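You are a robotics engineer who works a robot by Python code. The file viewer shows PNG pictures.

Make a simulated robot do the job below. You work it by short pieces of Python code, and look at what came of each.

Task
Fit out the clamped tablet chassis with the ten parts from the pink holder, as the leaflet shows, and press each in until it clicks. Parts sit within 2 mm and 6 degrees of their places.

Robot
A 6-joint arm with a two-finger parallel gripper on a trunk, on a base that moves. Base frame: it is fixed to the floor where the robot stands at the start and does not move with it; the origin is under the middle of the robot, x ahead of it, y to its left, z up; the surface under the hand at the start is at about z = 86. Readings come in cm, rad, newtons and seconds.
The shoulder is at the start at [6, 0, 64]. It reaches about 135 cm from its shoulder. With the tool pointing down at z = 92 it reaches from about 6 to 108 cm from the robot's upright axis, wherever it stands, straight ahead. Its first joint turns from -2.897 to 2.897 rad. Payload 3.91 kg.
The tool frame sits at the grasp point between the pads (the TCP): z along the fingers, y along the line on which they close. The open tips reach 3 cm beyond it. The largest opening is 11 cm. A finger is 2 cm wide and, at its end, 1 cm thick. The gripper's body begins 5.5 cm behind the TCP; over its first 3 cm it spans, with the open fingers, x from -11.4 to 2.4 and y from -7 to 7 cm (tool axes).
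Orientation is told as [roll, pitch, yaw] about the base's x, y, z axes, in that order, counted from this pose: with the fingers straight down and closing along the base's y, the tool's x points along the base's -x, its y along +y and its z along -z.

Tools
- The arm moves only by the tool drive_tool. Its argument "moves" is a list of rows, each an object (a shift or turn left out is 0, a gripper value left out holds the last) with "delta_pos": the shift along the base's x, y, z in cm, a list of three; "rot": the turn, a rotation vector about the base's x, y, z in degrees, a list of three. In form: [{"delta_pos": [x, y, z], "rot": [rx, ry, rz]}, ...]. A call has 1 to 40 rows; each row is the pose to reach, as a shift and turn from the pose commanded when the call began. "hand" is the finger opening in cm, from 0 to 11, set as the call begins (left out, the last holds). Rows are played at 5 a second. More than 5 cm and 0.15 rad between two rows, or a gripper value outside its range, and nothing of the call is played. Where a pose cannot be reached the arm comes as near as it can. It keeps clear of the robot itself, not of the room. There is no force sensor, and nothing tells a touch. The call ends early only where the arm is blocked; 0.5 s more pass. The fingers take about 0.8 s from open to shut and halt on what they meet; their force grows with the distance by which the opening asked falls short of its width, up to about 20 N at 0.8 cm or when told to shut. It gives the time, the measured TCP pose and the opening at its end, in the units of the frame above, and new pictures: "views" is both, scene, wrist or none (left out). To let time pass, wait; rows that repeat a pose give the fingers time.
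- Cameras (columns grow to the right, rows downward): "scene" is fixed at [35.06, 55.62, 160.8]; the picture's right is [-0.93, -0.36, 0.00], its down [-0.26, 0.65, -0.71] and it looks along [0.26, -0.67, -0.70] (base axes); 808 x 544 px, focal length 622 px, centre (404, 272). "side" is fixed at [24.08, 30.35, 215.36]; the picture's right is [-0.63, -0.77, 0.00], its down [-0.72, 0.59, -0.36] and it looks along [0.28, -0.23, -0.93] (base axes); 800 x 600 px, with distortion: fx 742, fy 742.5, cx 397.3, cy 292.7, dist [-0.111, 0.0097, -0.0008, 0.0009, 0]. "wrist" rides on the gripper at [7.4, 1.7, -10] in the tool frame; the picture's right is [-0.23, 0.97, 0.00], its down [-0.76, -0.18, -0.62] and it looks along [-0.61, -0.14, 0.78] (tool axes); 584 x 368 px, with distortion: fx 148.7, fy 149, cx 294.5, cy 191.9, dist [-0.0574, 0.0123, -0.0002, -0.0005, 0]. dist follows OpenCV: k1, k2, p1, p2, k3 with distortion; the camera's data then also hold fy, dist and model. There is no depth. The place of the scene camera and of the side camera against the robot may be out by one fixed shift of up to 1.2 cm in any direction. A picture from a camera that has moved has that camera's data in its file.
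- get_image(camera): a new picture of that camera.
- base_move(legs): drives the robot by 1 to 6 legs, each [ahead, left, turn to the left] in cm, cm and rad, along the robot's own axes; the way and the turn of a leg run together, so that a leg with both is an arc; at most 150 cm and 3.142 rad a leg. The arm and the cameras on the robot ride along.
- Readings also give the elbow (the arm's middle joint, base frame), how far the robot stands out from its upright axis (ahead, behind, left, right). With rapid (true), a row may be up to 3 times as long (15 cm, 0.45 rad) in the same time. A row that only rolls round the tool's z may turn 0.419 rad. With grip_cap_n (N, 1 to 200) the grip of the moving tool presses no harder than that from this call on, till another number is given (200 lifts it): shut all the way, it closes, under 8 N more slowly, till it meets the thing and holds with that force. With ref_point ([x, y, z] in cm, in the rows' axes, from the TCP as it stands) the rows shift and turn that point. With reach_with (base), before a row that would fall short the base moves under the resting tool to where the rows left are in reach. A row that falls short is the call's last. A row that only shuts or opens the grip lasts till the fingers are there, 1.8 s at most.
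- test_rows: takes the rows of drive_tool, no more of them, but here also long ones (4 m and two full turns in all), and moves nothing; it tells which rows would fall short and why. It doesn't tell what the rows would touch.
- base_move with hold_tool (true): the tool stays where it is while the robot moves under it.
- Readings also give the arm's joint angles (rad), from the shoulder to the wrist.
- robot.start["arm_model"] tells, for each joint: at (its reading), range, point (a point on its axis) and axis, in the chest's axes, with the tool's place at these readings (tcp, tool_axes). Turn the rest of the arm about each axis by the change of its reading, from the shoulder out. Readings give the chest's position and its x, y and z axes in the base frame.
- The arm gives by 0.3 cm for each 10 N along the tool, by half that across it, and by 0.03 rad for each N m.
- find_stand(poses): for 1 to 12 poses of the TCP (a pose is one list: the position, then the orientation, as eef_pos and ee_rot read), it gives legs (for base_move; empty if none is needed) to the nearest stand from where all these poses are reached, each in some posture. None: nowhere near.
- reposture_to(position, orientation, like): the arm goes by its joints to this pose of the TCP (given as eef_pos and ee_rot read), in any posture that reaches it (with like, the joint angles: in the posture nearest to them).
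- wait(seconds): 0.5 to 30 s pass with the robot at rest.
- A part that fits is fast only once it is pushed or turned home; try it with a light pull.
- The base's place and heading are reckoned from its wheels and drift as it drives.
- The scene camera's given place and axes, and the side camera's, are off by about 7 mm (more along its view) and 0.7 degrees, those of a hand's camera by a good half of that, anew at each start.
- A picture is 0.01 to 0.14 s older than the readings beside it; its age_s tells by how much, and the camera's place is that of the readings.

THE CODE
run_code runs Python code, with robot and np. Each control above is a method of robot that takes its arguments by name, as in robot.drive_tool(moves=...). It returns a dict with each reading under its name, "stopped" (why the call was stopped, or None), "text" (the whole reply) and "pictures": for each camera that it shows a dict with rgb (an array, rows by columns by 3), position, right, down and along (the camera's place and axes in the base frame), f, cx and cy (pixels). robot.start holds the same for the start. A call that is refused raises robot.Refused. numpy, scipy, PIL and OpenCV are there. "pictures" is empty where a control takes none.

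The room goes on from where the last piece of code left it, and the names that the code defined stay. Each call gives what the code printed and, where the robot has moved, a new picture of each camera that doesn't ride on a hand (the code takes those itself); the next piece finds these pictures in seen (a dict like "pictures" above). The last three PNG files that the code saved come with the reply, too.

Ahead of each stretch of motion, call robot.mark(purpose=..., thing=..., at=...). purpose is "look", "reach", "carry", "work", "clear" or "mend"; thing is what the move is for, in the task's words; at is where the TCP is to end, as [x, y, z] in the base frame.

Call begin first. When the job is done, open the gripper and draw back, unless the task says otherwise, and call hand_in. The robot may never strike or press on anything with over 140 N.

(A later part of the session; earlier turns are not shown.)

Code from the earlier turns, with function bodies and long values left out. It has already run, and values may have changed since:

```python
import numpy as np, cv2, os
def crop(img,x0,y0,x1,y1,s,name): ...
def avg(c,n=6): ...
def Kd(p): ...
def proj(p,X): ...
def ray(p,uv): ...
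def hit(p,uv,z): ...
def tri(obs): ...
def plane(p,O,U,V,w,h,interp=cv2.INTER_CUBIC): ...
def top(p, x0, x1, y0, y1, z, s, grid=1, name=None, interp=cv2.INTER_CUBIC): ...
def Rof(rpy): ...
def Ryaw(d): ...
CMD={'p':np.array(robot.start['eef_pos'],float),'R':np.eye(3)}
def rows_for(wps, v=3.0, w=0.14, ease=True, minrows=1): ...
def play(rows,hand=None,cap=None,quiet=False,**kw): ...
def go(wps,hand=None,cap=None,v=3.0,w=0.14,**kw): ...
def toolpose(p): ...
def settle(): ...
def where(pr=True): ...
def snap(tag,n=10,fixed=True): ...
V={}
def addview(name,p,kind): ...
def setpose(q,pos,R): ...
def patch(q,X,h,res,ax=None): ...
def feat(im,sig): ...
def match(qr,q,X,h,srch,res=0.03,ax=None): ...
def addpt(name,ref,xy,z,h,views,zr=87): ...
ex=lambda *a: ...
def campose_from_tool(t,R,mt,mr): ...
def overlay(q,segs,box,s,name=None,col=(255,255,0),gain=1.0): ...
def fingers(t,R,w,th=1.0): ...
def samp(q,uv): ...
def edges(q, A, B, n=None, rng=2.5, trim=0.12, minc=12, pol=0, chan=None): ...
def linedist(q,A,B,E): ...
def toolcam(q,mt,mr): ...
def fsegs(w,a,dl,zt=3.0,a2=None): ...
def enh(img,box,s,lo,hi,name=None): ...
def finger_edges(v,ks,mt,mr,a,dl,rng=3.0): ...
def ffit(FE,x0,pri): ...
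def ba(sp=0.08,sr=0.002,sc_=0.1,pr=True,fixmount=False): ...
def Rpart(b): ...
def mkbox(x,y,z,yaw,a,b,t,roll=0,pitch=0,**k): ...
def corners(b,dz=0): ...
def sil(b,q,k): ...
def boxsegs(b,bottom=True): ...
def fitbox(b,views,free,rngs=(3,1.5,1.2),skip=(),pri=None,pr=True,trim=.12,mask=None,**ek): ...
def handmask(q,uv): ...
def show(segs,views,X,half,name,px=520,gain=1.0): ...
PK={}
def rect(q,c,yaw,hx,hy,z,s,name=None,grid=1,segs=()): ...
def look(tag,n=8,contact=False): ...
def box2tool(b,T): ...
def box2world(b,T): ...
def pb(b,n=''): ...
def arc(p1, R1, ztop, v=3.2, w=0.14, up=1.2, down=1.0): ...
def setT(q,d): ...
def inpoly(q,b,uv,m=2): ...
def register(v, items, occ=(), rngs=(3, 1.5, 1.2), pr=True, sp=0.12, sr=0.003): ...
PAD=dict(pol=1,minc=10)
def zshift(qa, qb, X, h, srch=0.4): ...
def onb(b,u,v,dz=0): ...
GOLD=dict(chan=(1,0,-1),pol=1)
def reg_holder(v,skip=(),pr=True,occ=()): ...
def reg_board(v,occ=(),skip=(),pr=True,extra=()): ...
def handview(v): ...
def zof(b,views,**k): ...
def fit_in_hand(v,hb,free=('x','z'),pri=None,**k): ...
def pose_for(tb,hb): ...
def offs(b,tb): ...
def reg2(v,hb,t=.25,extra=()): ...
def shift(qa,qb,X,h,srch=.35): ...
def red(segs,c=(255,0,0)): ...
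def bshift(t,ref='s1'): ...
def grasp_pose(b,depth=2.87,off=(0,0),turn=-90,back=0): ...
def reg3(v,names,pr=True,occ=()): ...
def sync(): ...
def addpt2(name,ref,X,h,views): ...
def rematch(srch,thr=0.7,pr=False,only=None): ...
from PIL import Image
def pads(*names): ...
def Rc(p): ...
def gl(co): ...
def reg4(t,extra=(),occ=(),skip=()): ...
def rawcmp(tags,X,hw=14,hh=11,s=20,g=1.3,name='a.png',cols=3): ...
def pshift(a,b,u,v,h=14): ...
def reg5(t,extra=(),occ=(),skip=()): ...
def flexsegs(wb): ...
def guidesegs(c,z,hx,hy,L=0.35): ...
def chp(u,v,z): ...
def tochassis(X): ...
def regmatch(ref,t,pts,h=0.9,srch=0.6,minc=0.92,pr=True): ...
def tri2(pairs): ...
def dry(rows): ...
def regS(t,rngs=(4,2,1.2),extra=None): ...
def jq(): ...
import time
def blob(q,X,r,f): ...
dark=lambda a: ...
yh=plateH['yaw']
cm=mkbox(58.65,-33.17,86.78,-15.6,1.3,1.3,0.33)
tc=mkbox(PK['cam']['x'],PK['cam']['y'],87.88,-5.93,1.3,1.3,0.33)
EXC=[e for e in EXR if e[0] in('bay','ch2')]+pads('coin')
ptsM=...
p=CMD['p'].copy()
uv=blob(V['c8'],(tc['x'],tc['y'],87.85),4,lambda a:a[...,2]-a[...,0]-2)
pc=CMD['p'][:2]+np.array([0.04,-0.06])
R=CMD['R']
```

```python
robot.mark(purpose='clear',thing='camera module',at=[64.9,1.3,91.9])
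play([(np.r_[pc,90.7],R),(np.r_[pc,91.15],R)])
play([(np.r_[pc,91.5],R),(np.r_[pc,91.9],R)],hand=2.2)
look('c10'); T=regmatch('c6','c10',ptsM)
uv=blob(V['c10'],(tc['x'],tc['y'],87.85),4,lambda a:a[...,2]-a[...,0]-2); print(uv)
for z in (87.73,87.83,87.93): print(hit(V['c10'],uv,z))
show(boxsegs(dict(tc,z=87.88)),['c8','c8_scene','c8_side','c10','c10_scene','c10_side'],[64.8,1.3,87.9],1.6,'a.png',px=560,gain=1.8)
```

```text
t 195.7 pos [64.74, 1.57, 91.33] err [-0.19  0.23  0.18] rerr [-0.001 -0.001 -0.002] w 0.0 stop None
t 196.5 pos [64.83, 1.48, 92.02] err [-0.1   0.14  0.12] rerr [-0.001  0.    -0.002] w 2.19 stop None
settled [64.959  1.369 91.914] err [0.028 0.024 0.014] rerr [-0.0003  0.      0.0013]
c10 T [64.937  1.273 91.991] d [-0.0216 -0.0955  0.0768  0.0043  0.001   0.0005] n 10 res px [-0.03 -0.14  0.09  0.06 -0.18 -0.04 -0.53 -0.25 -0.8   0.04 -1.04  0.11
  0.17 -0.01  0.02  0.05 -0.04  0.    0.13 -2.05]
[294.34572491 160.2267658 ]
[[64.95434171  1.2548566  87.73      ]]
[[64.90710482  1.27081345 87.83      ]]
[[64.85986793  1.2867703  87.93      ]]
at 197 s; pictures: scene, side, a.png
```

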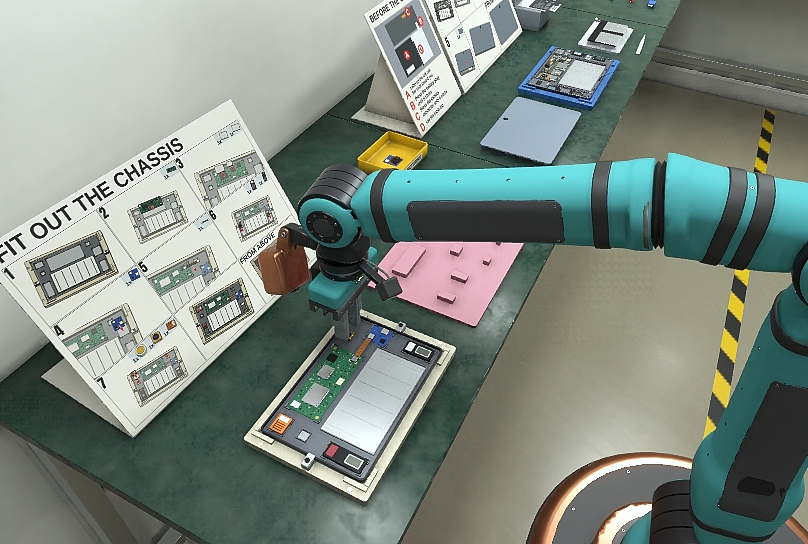

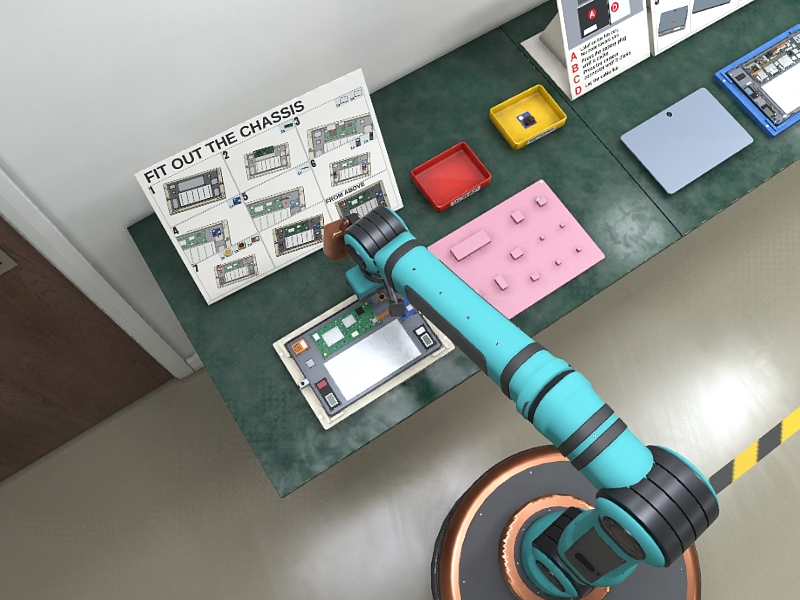

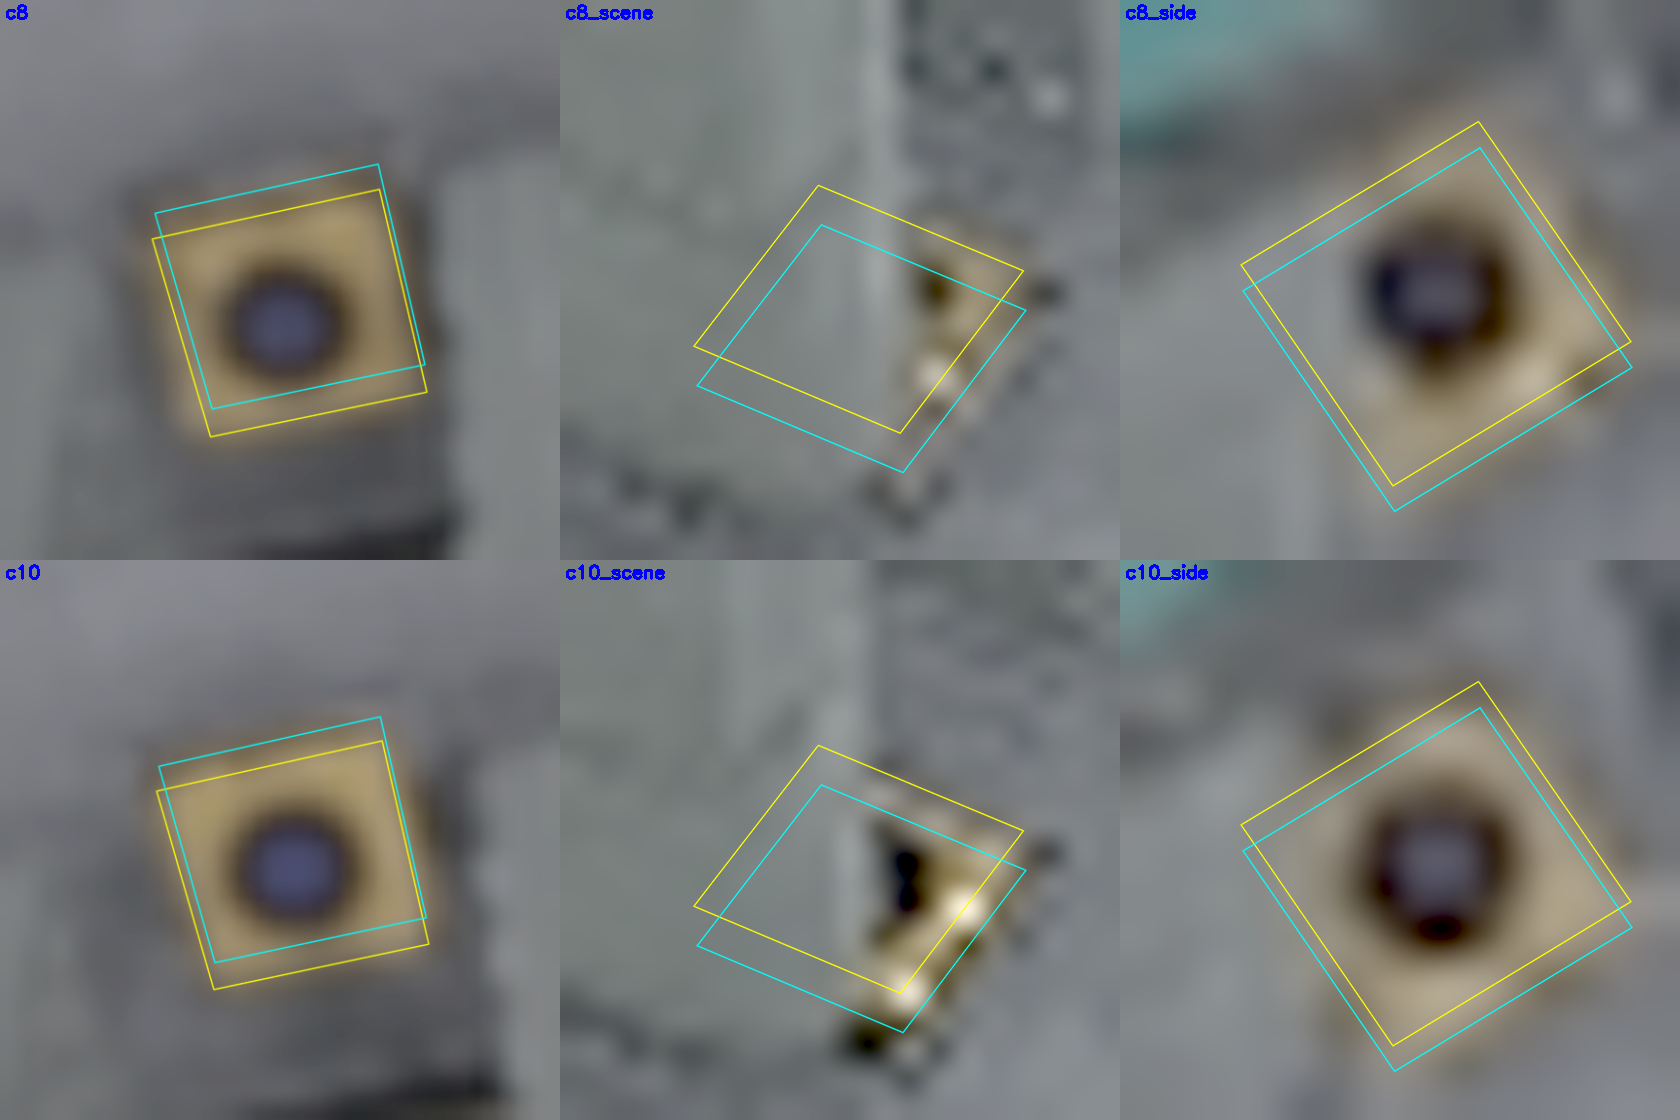

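```python
for t in ('c8','c10'):
    reg5(t,extra=EXC)
    uv=blob(V[t],(tc['x'],tc['y'],87.85),4,lambda a:a[...,2]-a[...,0]-2)
    print([hit(V[t],uv,z)[0].round(3) for z in (87.73,87.83,87.93)])
    fitbox(dict(tc,z=87.85,t=0.15),[t,t+'_scene',t+'_side'],['x','y','z','yaw'],skip=[(t+'_scene',0),(t+'_scene',1)],**GOLD)
print(shift(V['c8_side'],V['c10_side'],np.array([64.8,1.15,87.85]),0.5))
```

```text
c8 T [64.816  1.376 91.735] d [ 0.053 -0.061  0.118] [-0.0047  0.0037 -0.0021] vs cmd [-0.075 -0.029  0.135] [-0.0065  0.0024 -0.0003] sd [0.011 0.01  0.023]
    bd0:40/0.29 bd1:40/-0.19 bd2:30/-0.60 bd3:40/0.09 wc0:7/0.30 wc1:5/0.20 wc2:7/-0.01 wc3:5/0.01 cc0:5/-0.22 cc1:7/0.15 cc2:5/0.62 cc3:7/-0.03 kc0:8/-0.48 kc1:9/0.03 kc2:8/-0.19 kc3:9/-0.12 bay0:4/-0.01 bay2:36/0.14 bay3:40/-0.15 ch20:7/0.09 ch21:6/0.03 ch22:7/-0.06 ch23:6/0.08 coin0:14/-0.92 coin1:12/-0.10 coin2:11/-0.69 coin3:10/0.20
[array([64.989,  1.19 , 87.73 ]), array([64.939,  1.209, 87.83 ]), array([64.89 ,  1.227, 87.93 ])]
x=64.663±0.053 y=1.323±0.022 z=88.395±0.111 yaw=-7.072±1.216
    c80:7/0.02 c81:8/-0.08 c82:7/0.12 c83:8/-0.05 c8_side0:2/0.30 c8_side1:4/0.11 c8_side2:4/-0.07
c10 T [64.953  1.299 91.932] d [-0.006 -0.07   0.018] [-0.0058  0.0041 -0.0015] vs cmd [ 0.022 -0.046  0.032] [-0.0061  0.0041 -0.0003] sd [0.012 0.01  0.024]
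    bd0:40/0.30 bd1:40/-0.20 bd2:30/-0.49 bd3:40/0.04 wc0:7/0.33 wc1:5/0.13 wc2:7/-0.01 wc3:5/-0.09 cc0:5/-0.21 cc1:7/0.18 cc2:5/0.57 cc3:7/-0.04 kc0:8/-0.34 kc1:9/-0.03 kc2:8/-0.10 kc3:9/-0.14 bay0:3/-0.05 bay2:35/0.10 bay3:40/-0.18 ch20:7/0.06 ch21:6/0.02 ch22:7/-0.15 ch23:6/0.15 coin0:14/-0.85 coin1:12/-0.05 coin2:12/-0.64 coin3:10/0.25
[array([64.929,  1.247, 87.73 ]), array([64.882,  1.264, 87.83 ]), array([64.835,  1.281, 87.93 ])]
x=64.661±0.053 y=1.356±0.022 z=88.269±0.117 yaw=-5.796±1.137
    c100:7/-0.04 c101:8/0.01 c102:7/0.00 c103:8/-0.00 c10_side0:4/0.37 c10_side1:4/0.08 c10_side2:4/0.15 c10_side3:3/0.74
-0.048  0.055 (0.94)
at 197 s; pictures: none, as the robot has not moved
```

```python
def white(a): return a[...,1]-0.9*a[...,0]+0*a[...,2]-0 
def wblob(q,X,r):
    c=proj(q,np.array(X)); x0,y0=int(c[0])-r,int(c[1])-r
    a=q['rgb'][y0:y0+2*r+1,x0:x0+2*r+1].astype(float); g=a[...,1]; w=np.clip(g-(0.5*g.max()+0.5*np.median(g[g>np.percentile(g,50)])),0,None)
    yy,xx=np.mgrid[0:2*r+1,0:2*r+1]
    return np.array([x0+(w*xx).sum()/w.sum(),y0+(w*yy).sum()/w.sum()])
Xw=(61.7,-34.9,87.6)
obs=[(t,wblob(V[t],Xw,6)) for t in ('u1','u2','f1','f2','k1','k2','c1','c2','c3','k11_scene','k11_side')]
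Xw=tri2(obs); print(Xw)
for t,uv in obs: print(t,(proj(V[t],Xw)-uv).round(2))
def cylsegs(c,n,r,t):
    n=np.array(n,float); n/=np.linalg.norm(n); u=np.cross(n,[0,0,1.]); 
    u=u/np.linalg.norm(u) if np.linalg.norm(u)>1e-6 else np.array([1.,0,0]); v=np.cross(n,u)
    th=np.linspace(0,2*np.pi,33)[:,None]; ring=r*(np.cos(th)*u+np.sin(th)*v)
    return [np.array(c)+ring+n*t/2,np.array(c)+ring-n*t/2]
show(cylsegs([Xw[0],Xw[1],87.05],[1,0,0],0.6,0.35),['u2','f2','k2','c2','k11_scene','k11_side'],[61.6,-35.0,87.0],1.5,'a.png',px=560,gain=1.0)
```

```text
[ 61.78664294 -35.37098129  87.39704527]
u1 [-0.31  0.37]
u2 [-0.77  0.33]
f1 [0.45 0.15]
f2 [ 0.98 -0.62]
k1 [-0.59  0.42]
k2 [-0.61  0.11]
c1 [0.21 0.03]
c2 [-0.36 -0.11]
c3 [-0.17  0.23]
k11_scene [-0.24 -0.05]
k11_side [-0.32  0.49]
at 197 s; pictures: a.png
```

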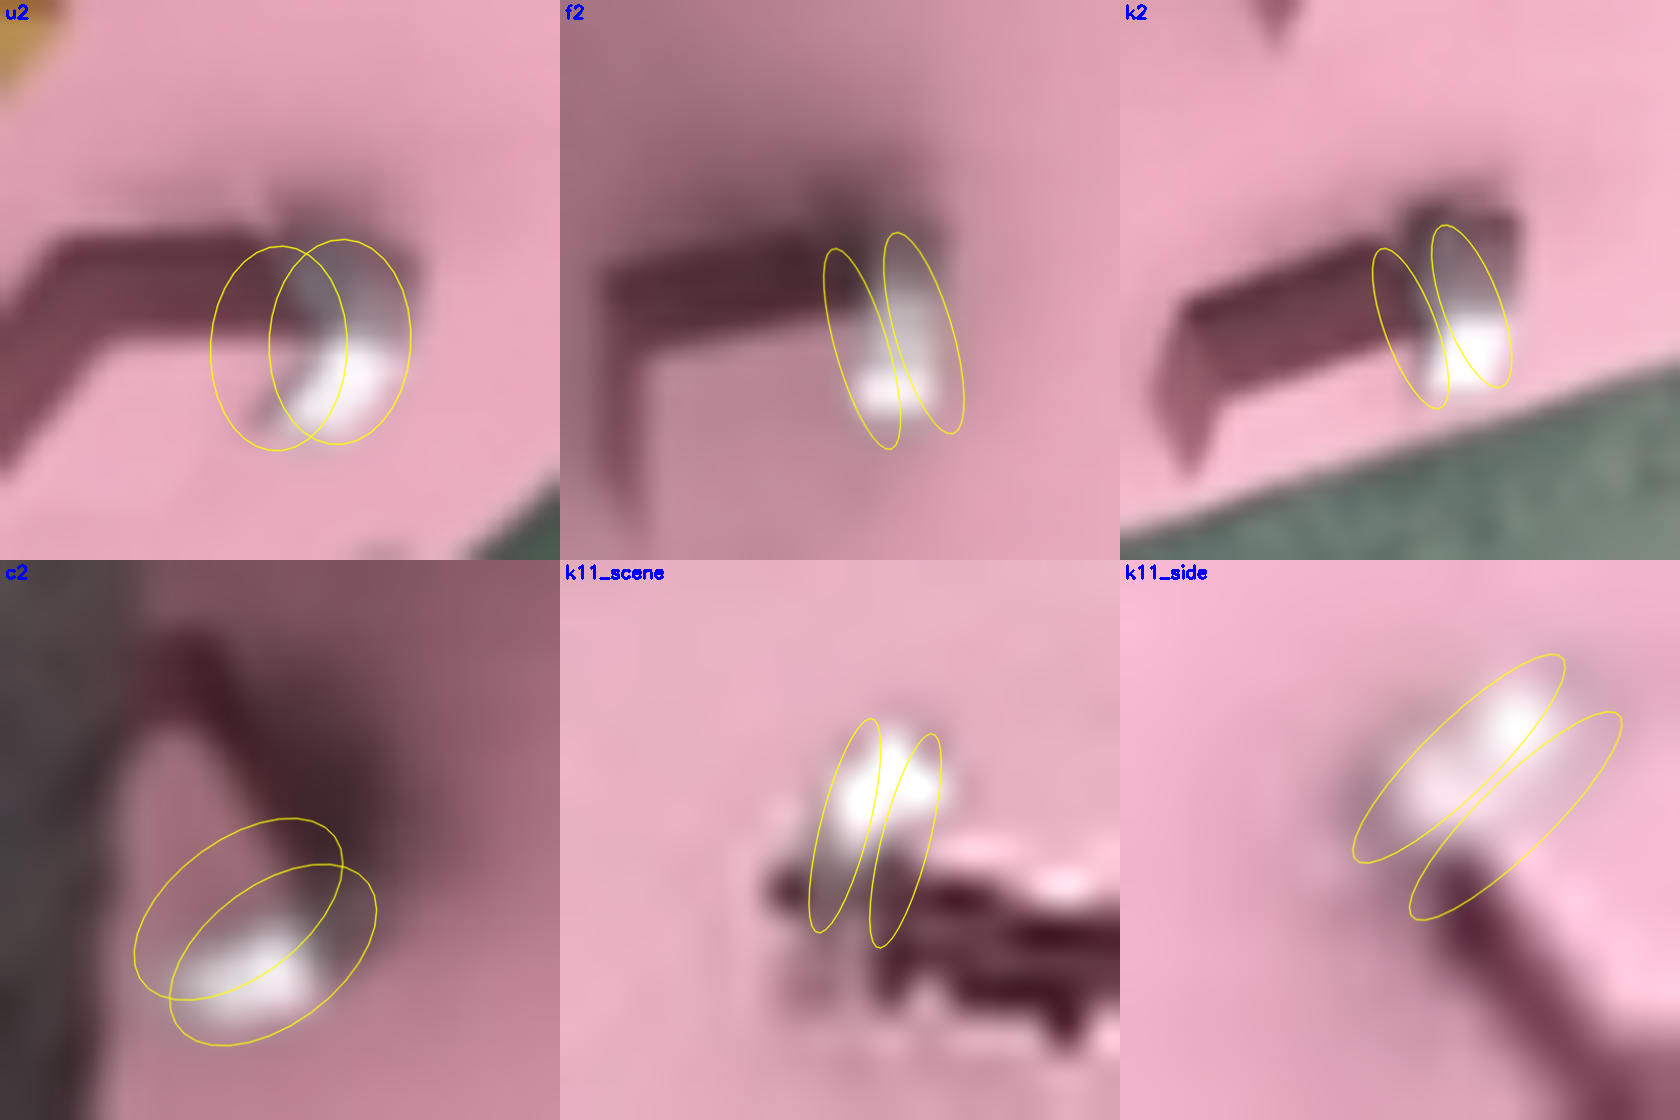

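```python
from scipy.ndimage import gaussian_filter
SS=4
def prepv(t,X,half=1.7,zref=86.9):
    q=V[t]; c=proj(q,np.array(X)); r=int(np.ceil(max(np.abs(proj(q,np.array(X)+half*d)-c).max() for d in np.r_[np.eye(3),-np.eye(3)])))
    x0,y0=int(c[0])-r,int(c[1])-r; n=2*r+1
    g=(np.arange(n*SS)+.5)/SS-.5; uu,vv=np.meshgrid(x0+g,y0+g)
    Pw=hit(q,np.c_[uu.ravel(),vv.ravel()],zref); D=Pw-q['position']; D/=np.linalg.norm(D,axis=1)[:,None]
    img=q['rgb'][y0:y0+n,x0:x0+n].astype(float)
    ok=np.ones((n,n),bool)
    if q['kind']=='wrist':
        ok=~((np.abs(img[...,0]-img[...,1])<14)&(img[...,0]<90)&(cv2.dilate(((np.abs(img[...,0]-img[...,1])<10)&(img[...,0]<85)).astype(np.uint8),np.ones((1,1)))>0)) if t[0]=='c' else ok
        if t[0]=='c': ok=cv2.erode(ok.astype(np.uint8),np.ones((5,5)))>0
    return dict(t=t,o=np.array(q['position']),D=D,n=n,img=img,ok=ok,sig={'wrist':0.85}.get(q['kind'],0.35 if 'scene' in t else 0.75))
def raybox(o,D,c,R,h):
    ol=(o-c)@R; Dl=D@R; Dl=np.where(np.abs(Dl)<1e-9,1e-9,Dl)
    t1=(-h-ol)/Dl; t2=(h-ol)/Dl; tn=np.minimum(t1,t2); tf=np.maximum(t1,t2).min(1); k=tn.argmax(1); t=tn.max(1)
    return np.where(t<tf,t,np.inf),k
def raycyl(o,D,c,n,r,th):
    oc=o-c; on=oc@n; Dn=D@n; Dn=np.where(np.abs(Dn)<1e-9,1e-9,Dn); op=oc-on*n; Dp=D-Dn[:,None]*n
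    a=(Dp*Dp).sum(1); b=Dp@op; cq=op@op-r*r; disc=b*b-a*cq; s=np.sqrt(np.clip(disc,0,None))
    r0,r1=(-b-s)/a,(-b+s)/a; s0,s1=(-th/2-on)/Dn,(th/2-on)/Dn; sn,sf=np.minimum(s0,s1),np.maximum(s0,s1)
    t=np.maximum(r0,sn); okk=(disc>0)&(t<np.minimum(r1,sf)); rim=r0>sn
    Pp=op+t[:,None]*Dp
    return np.where(okk,t,np.inf),rim,Pp/r,-np.sign(Dn)
def coin_n(ps,le): return np.array([np.cos(np.radians(le))*np.cos(np.radians(ps)),np.cos(np.radians(le))*np.sin(np.radians(ps)),np.sin(np.radians(le))])
def coin_c(m):
    le=np.radians(m['le']); return np.array([m['x'],m['y'],86.45+m['r']*abs(np.cos(le))+m['th']/2*abs(np.sin(le))+m.get('dz',0)])
def basis(v,m):
    o,D,n=v['o']+v.get('do',0),v['D'],v['n']; tp=(86.45-o[2])/D[:,2]
    Rb=Ryaw(yh); tb_,k=raybox(o,D,np.array([m['px'],m['py'],86.45]),Rb,np.array([m['pa']/2,m['pb']/2,m['ph']]))
    nn=coin_n(m['ps'],m['le']); cc=coin_c(m); tc_,rim,Np,sg=raycyl(o,D,cc,nn,m['r'],m['th'])
    w=np.argmin(np.c_[tp,tb_,tc_],1); Pp=o+tp[:,None]*D
    pl=(Pp-[m['px'],m['py'],0])@Rb; db=np.hypot(np.clip(np.abs(pl[:,0])-m['pa']/2,0,None),np.clip(np.abs(pl[:,1])-m['pb']/2,0,None))
    dc=np.linalg.norm(Pp[:,:2]-cc[:2],axis=1); up=(w==0)|((w==1)&(k==2))
    isr=(w==2)&rim; nz=Np[:,2]
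    B=[up*1.,up*(Pp[:,0]-61.5),up*(Pp[:,1]+35),(w==0)*np.exp(-db/0.5),(w==0)*np.exp(-(dc/0.7)**2),(w==1)&(k==0),(w==1)&(k==1),(w==2)&~rim,isr,isr*np.clip(nz,0,1),isr*np.clip(nz,0,1)**3,isr*np.clip(nz,-1,0)]
    if m.get('gold'): B.append((w==2)&~rim&(sg>0)&((Np**2).sum(1)<0.5))
    out=[]
    for b in B:
        a=gaussian_filter(np.asarray(b,float).reshape(n*SS,n*SS),v['sig']*SS,mode='nearest'); out.append(a.reshape(n,SS,n,SS).mean((1,3)).ravel())
    return np.array(out).T
def synth(v,m):
    B=basis(v,m); Y=v['img'].reshape(-1,3); ok=v['ok'].ravel(); pri=np.zeros((B.shape[1],3)); pri[7]=[110,100,100]; pri[8]=[110,100,100]; pri[9]=[120,130,130]; pri[5]=pri[6]=[100,55,70]
    lam=0.12; co=np.linalg.solve(B[ok].T@B[ok]+lam*np.eye(B.shape[1])*0.2,B[ok].T@Y[ok]+lam*0.2*pri)
    return B@co,((B@co-Y)[ok]).ravel()
def fitcoin(m,vs,free,nfev=25):
    sc={'ps':8,'le':8}; m0=dict(m)
    def f(x):
        mm=dict(m0); mm.update({k:m0[k]+x[i]*sc.get(k,0.1) for i,k in enumerate(free)})
        return np.r_[np.concatenate([synth(v,mm)[1] for v in vs])/8,x*0.7]
    x=np.zeros(len(free))
    for it in range(nfev):
        r=f(x); J=np.array([(f(x+0.25*e)-f(x-0.25*e))/0.5 for e in np.eye(len(x))]).T
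        w=1/np.sqrt(np.sqrt(1+(r/2)**2)); dx=-np.linalg.lstsq(J*w[:,None],r*w,rcond=None)[0]; dx=np.clip(dx,-1,1); x=x+dx
        if np.abs(dx).max()<0.03: break
    mm=dict(m0); mm.update({k:m0[k]+x[i]*sc.get(k,0.1) for i,k in enumerate(free)})
    print(it,'rms',round(float(np.sqrt((f(x)**2).mean())*8),2),{k:round(float(v_),3) for k,v_ in mm.items()}); return mm
def cmpimg(vs,m,name='a.png',px=280):
    top=[cv2.resize(np.clip(v['img'],0,255).astype(np.uint8),(px,px),interpolation=cv2.INTER_CUBIC) for v in vs]
    bot=[cv2.resize(np.clip(synth(v,m)[0].reshape(v['n'],v['n'],3),0,255).astype(np.uint8),(px,px),interpolation=cv2.INTER_CUBIC) for v in vs]
    Image.fromarray(np.vstack([np.hstack(top),np.hstack(bot)])).save(name)
Xv=(61.4,-35.2,86.9)
vs=[prepv(t,Xv,1.35) for t in ('u2','f2','k2','c2','k11_scene','k11_side')]
m=dict(x=62.0,y=-35.2,ps=-6,le=15,r=0.55,th=0.35,px=61.05,py=-35.75,pa=1.45,pb=1.8,ph=0.8)
t0=time.time(); m=fitcoin(m,vs,list(m),nfev=8); print(time.time()-t0)
cmpimg(vs,m)
```

```text
7 rms 17.33 {'x': 61.749, 'y': -35.257, 'ps': -17.032, 'le': 12.628, 'r': 0.563, 'th': 0.414, 'px': 61.026, 'py': -35.578, 'pa': 1.483, 'pb': 1.398, 'ph': 0.824}
18.048386335372925
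at 197 s; pictures: a.png
```

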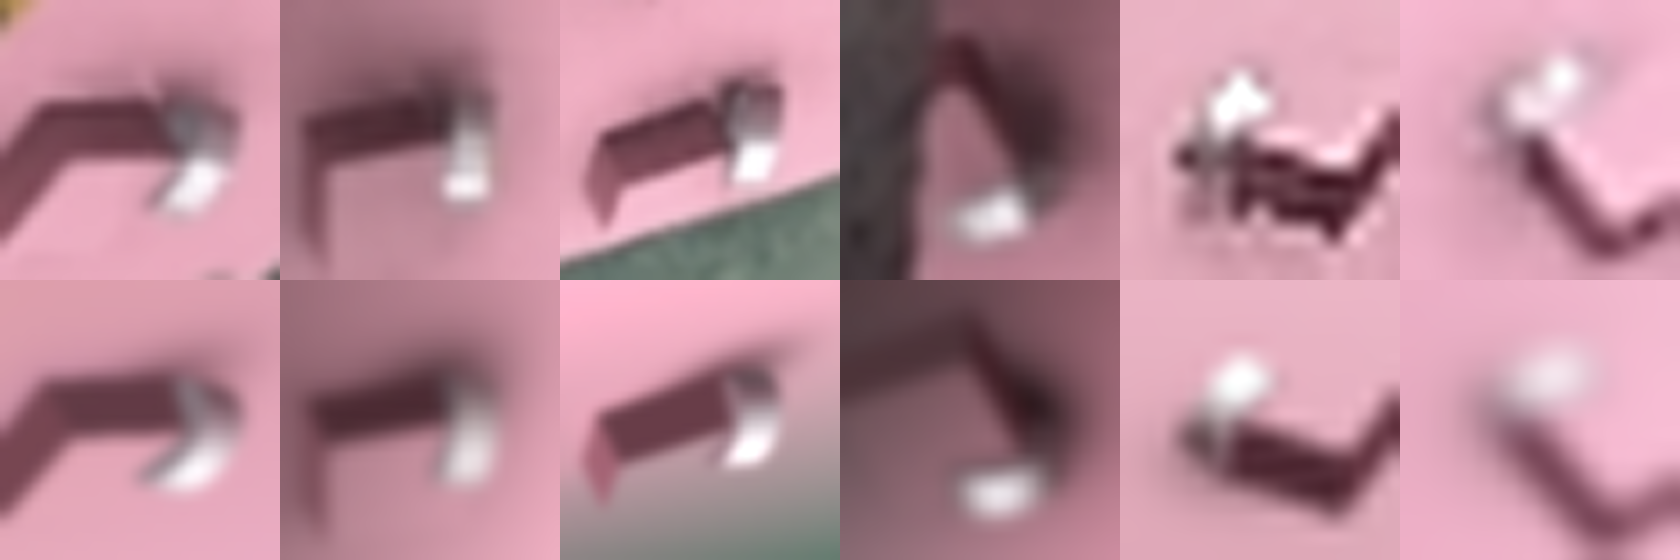

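```python
for v in vs:
    im=v['img']; bad=(im[...,1]>im[...,0]+5)|((im[...,0]>im[...,2]+45)&(im[...,1]>im[...,2]))
    if v['t']=='c2': bad=np.zeros(im.shape[:2],bool); bad[:,:int(v['n']*0.2)]=True; v['ok']=~bad
    else: v['ok']=~(cv2.dilate(bad.astype(np.uint8),np.ones((5,5)))>0) if v['t'] in('k2','u2') else np.ones(im.shape[:2],bool)
    if v['t'] in ('k2','u2'):
        c=v['n']//2; v['ok'][c-6:c+5,c-2:c+8]=True
res=[]
for le in (15,30):
    m=dict(x=61.55+0.2+0.25*np.tan(np.radians(le)),y=-35.25,ps=-8,le=le,r=0.55,th=0.35,px=60.9,py=-35.65,pa=1.2,pb=1.56,ph=0.8)
    m=fitcoin(m,vs,['x','y','ps','le','r','th','px','py','pa','pb'],nfev=8); res.append(m)
cmpimg(vs,res[0],'a.png'); cmpimg(vs,res[1],'b.png')
```

```text
7 rms 10.08 {'x': 61.798, 'y': -35.283, 'ps': -13.597, 'le': 14.486, 'r': 0.536, 'th': 0.425, 'px': 60.902, 'py': -35.635, 'pa': 1.192, 'pb': 1.469, 'ph': 0.8}
7 rms 10.08 {'x': 61.802, 'y': -35.275, 'ps': -11.93, 'le': 15.634, 'r': 0.544, 'th': 0.41, 'px': 60.901, 'py': -35.632, 'pa': 1.191, 'pb': 1.464, 'ph': 0.8}
at 197 s; pictures: a.png, b.png
```

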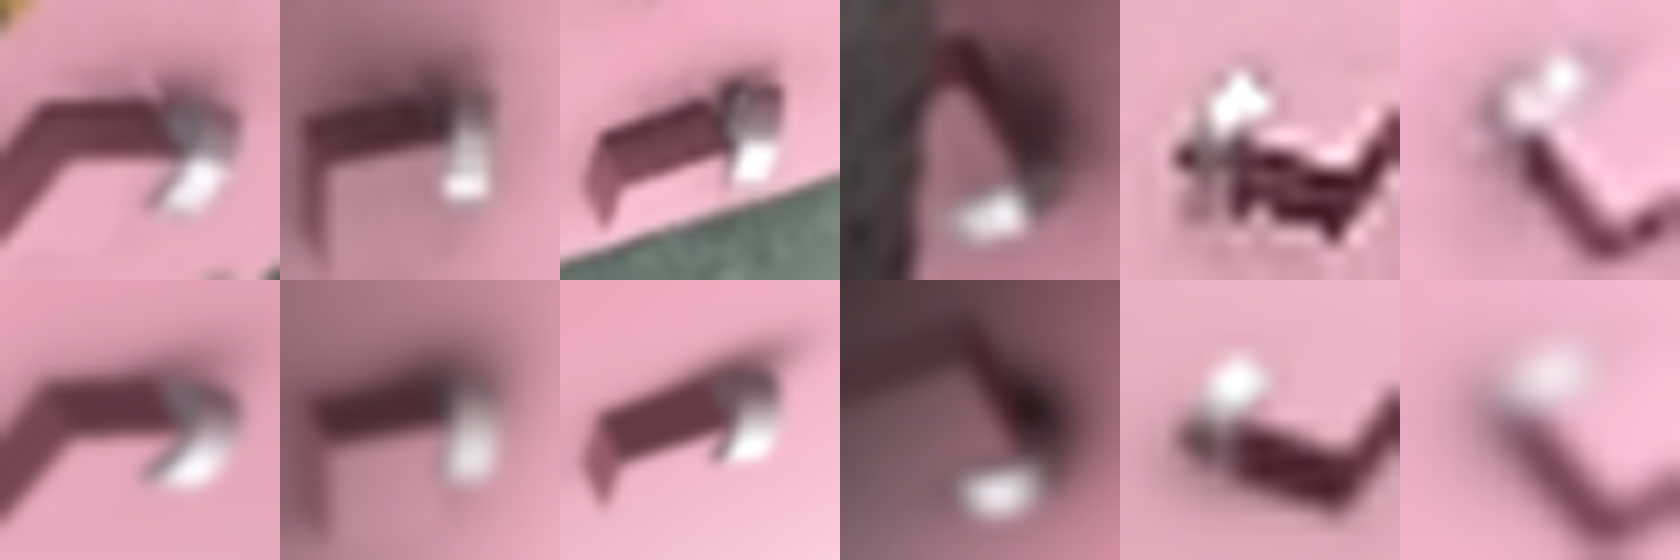

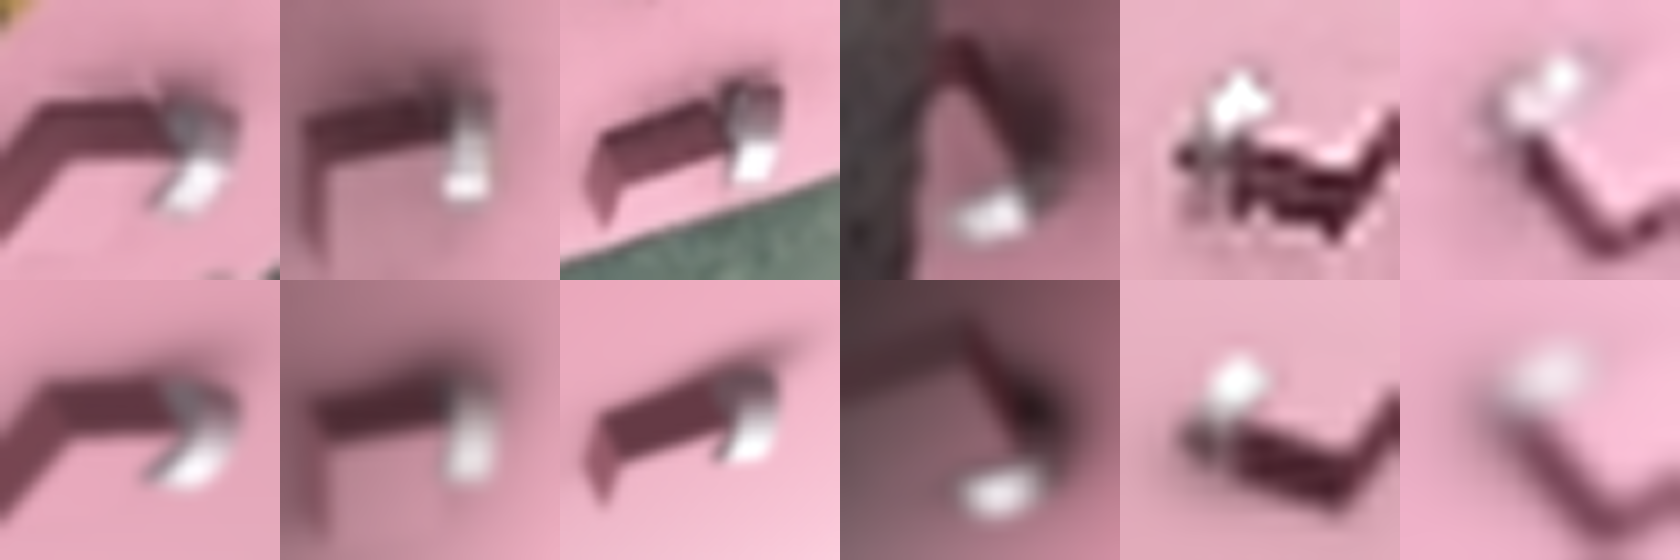

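```python
mc=dict(res[1])
Rg=Ryaw(-98); pg=np.array([61.87,-35.28,87.30+3.06])
rows=arc(pg+[0,0,0.95],Rg,93.2,v=4.0); print(len(rows)); dry(rows)
robot.mark(purpose='reach',thing='coin motor',at=[float(x) for x in pg])
play(rows,hand=1.8)
look('m1'); T=regS('m1',extra=[])
Image.fromarray(V['m1']['rgb']).resize((1168,736),Image.BICUBIC).save('a.png')
show(cylsegs(coin_c(mc),coin_n(mc['ps'],mc['le']),mc['r'],mc['th']),['m1'],[61.6,-35.2,87.1],2.2,'b.png',px=900,gain=1.3)
obs=[('c10',blob(V['c10'],(tc['x'],tc['y'],87.85),4,lambda a:a[...,2]-a[...,0]-2))]+[(t,blob(V[t],(tc['x'],tc['y'],87.85),3,lambda a:110-a[...,0])) for t in ('m1_scene','m1_side')]
print('camera lens',tri2(obs))
```

```text
16
every row is in reach
t 201.2 pos [61.78, -35.19, 91.5] err [-0.09  0.09  0.19] rerr [-0.001 -0.004 -0.003] w 1.8 stop None
settled [ 61.7   -35.249  91.486] err [-0.17   0.031  0.176] rerr [-0.0007 -0.0009 -0.0006]
m1 T [ 61.761 -35.332  91.432] d [ 0.061 -0.083 -0.054] [ 0.0001 -0.0013 -0.001 ] vs cmd [-0.109 -0.052  0.122] [-0.0006 -0.0022 -0.0016] sd [0.026 0.047 0.045]
    plate1:40/0.07 plate2:24/-0.02 plate3:37/0.05
camera lens [64.85757362  1.28737625 87.83461479]
at 201 s; pictures: scene, side, a.png, b.png
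```

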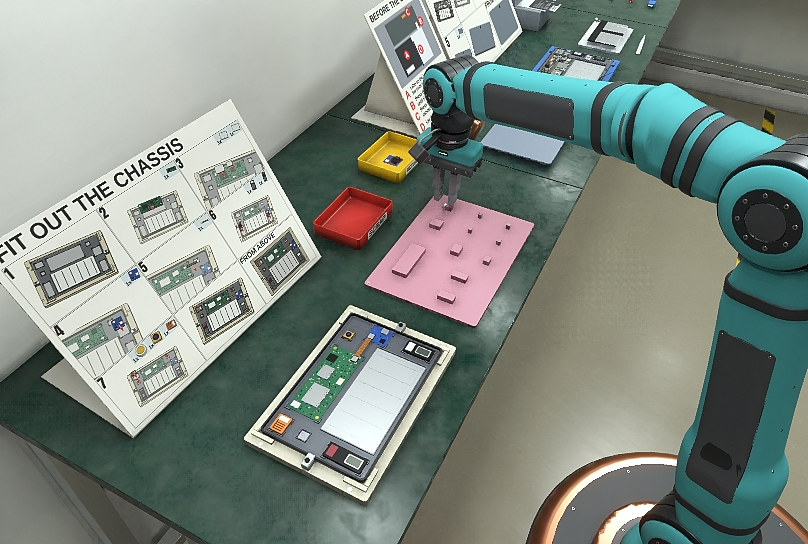

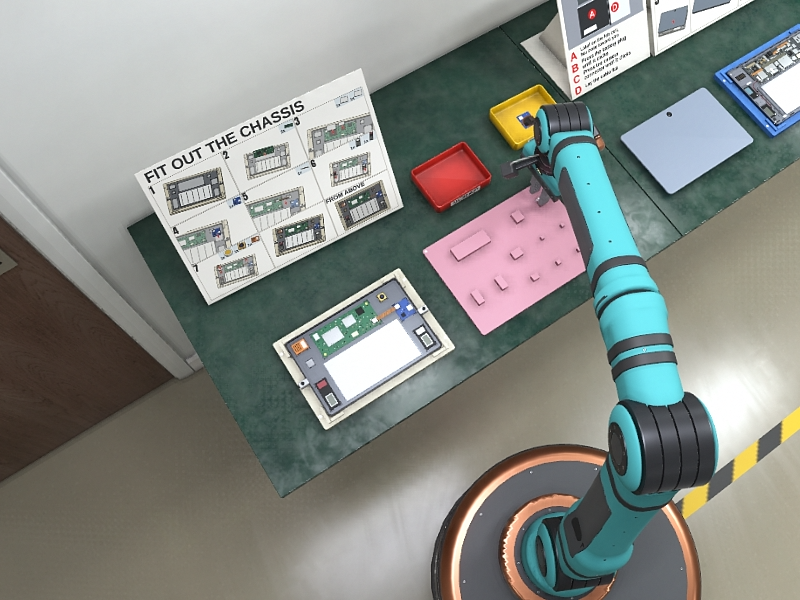

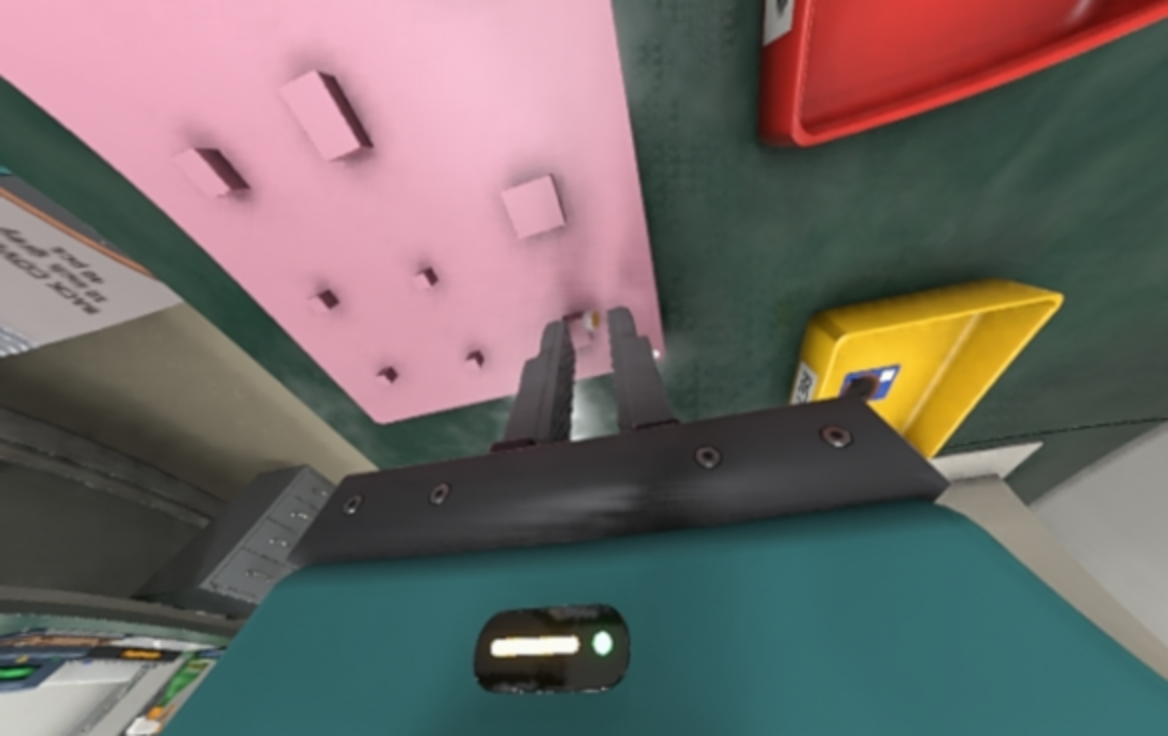

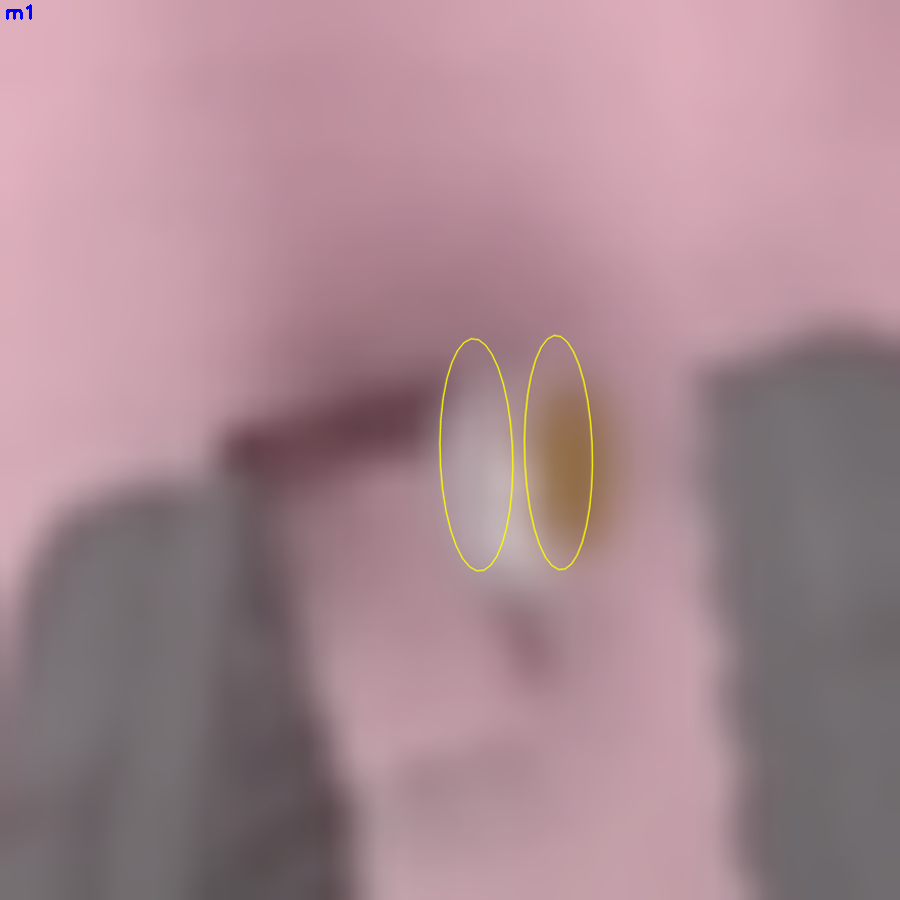

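```python
for n_,views in (('cam',['u4','u5','u9','u11','f5','f8','f9','c1_scene','c1_side']),('cam',['f8','f9','c1_scene']),('coin',['k5','k9','k11','c1_scene','c1_side'])):
    print(n_); fitbox(PK[n_],views,['x','y','z','a','b'],**PAD)
print('gold now'); g1=fitbox(dict(tc,z=87.83,t=0.33),['c10','m1_scene','m1_side'],['x','y','z','yaw'],**GOLD)
print('gold on holder'); g0=fitbox(dict(cm),['c1','k11_scene','k11_side'],['x','y','z','yaw'],**GOLD)
obs=[('c1',blob(V['c1'],(58.65,-33.17,86.8),4,lambda a:a[...,2]-a[...,0]-2))]+[(t,blob(V[t],(58.65,-33.17,86.8),3,lambda a:110-a[...,0])) for t in ('k11_scene','k11_side')]
print('lens on holder',tri2(obs))
show(boxsegs(dict(g1,t=g1['z']-87.40)),['m1_scene','c1_scene'],[64.87,1.28,87.7],1.5,'a.png',px=700,gain=1.2)
rawcmp(['m1_scene','c1_scene'],[64.87,1.28,87.7],hw=10,hh=9,s=38,g=1.2,cols=2,name='b.png')
```

```text
cam
x=64.880±0.004 y=1.276±0.006 z=87.395±0.013 a=1.331±0.006 b=1.322±0.006
    u40:8/-0.06 u41:9/0.05 u42:9/-0.08 u43:9/0.01 u50:10/0.05 u51:10/-0.01 u52:10/-0.01 u53:10/0.01 u90:10/0.04 u91:9/0.02 u92:9/-0.11 u93:9/0.12 u110:10/0.10 u111:9/0.07 u112:9/0.02 u113:9/-0.07 f50:7/0.00 f52:5/0.02 f53:6/-0.03 f80:6/-0.14 f81:7/-0.03 f82:6/0.19 f83:7/0.06 f90:5/-0.17 f91:7/-0.13 f92:5/0.11 f93:6/-0.02 c1_scene0:5/-0.00 c1_scene1:4/-0.02 c1_scene2:5/-0.12 c1_scene3:4/0.04 c1_side0:4/0.02 c1_side1:4/-0.04 c1_side2:4/-0.03 c1_side3:4/-0.00
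cam
x=64.913±0.028 y=1.248±0.014 z=87.354±0.040 a=1.325±0.016 b=1.327±0.013
    f80:6/-0.00 f81:7/0.01 f82:6/0.05 f83:7/0.06 f90:5/-0.04 f91:7/-0.03 f92:5/-0.03 f93:6/-0.02 c1_scene0:5/-0.05 c1_scene1:4/0.09 c1_scene2:5/-0.08 c1_scene3:4/-0.03
coin
x=63.141±0.010 y=19.104±0.007 z=87.292±0.042 a=1.205±0.008 b=1.223±0.008
    k50:9/-0.00 k51:9/-0.03 k52:9/0.00 k53:8/-0.07 k90:9/0.03 k91:9/-0.05 k92:9/0.01 k93:8/0.07 k110:9/-0.01 k111:9/-0.01 k112:9/-0.01 k113:8/0.00 c1_scene0:5/-0.00 c1_scene1:5/0.19 c1_scene2:5/0.06 c1_scene3:5/-0.01 c1_side0:4/-0.05 c1_side1:4/0.10 c1_side2:4/-0.08 c1_side3:4/-0.15
gold now
x=64.868±0.021 y=1.279±0.015 z=87.908±0.042 yaw=-5.370±1.166
    c100:7/0.16 c101:8/-0.17 c102:7/0.12 c103:7/-0.14 m1_scene0:5/-0.06 m1_scene1:4/0.16 m1_scene2:5/-0.30 m1_scene3:4/-0.09 m1_side0:4/0.43 m1_side1:4/0.35 m1_side2:4/0.36 m1_side3:4/0.25
gold on holder
x=58.619±0.025 y=-33.172±0.020 z=86.836±0.054 yaw=-14.848±1.206
    c10:7/0.40 c11:8/-0.02 c12:6/0.16 c13:3/-0.14 k11_scene0:4/0.13 k11_scene1:3/-0.00 k11_scene3:2/0.39 k11_side0:3/0.12 k11_side1:4/-0.10 k11_side2:3/0.49 k11_side3:4/0.75
lens on holder [ 58.69253637 -33.2227025   86.74294178]
at 201 s; pictures: a.png, b.png
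```

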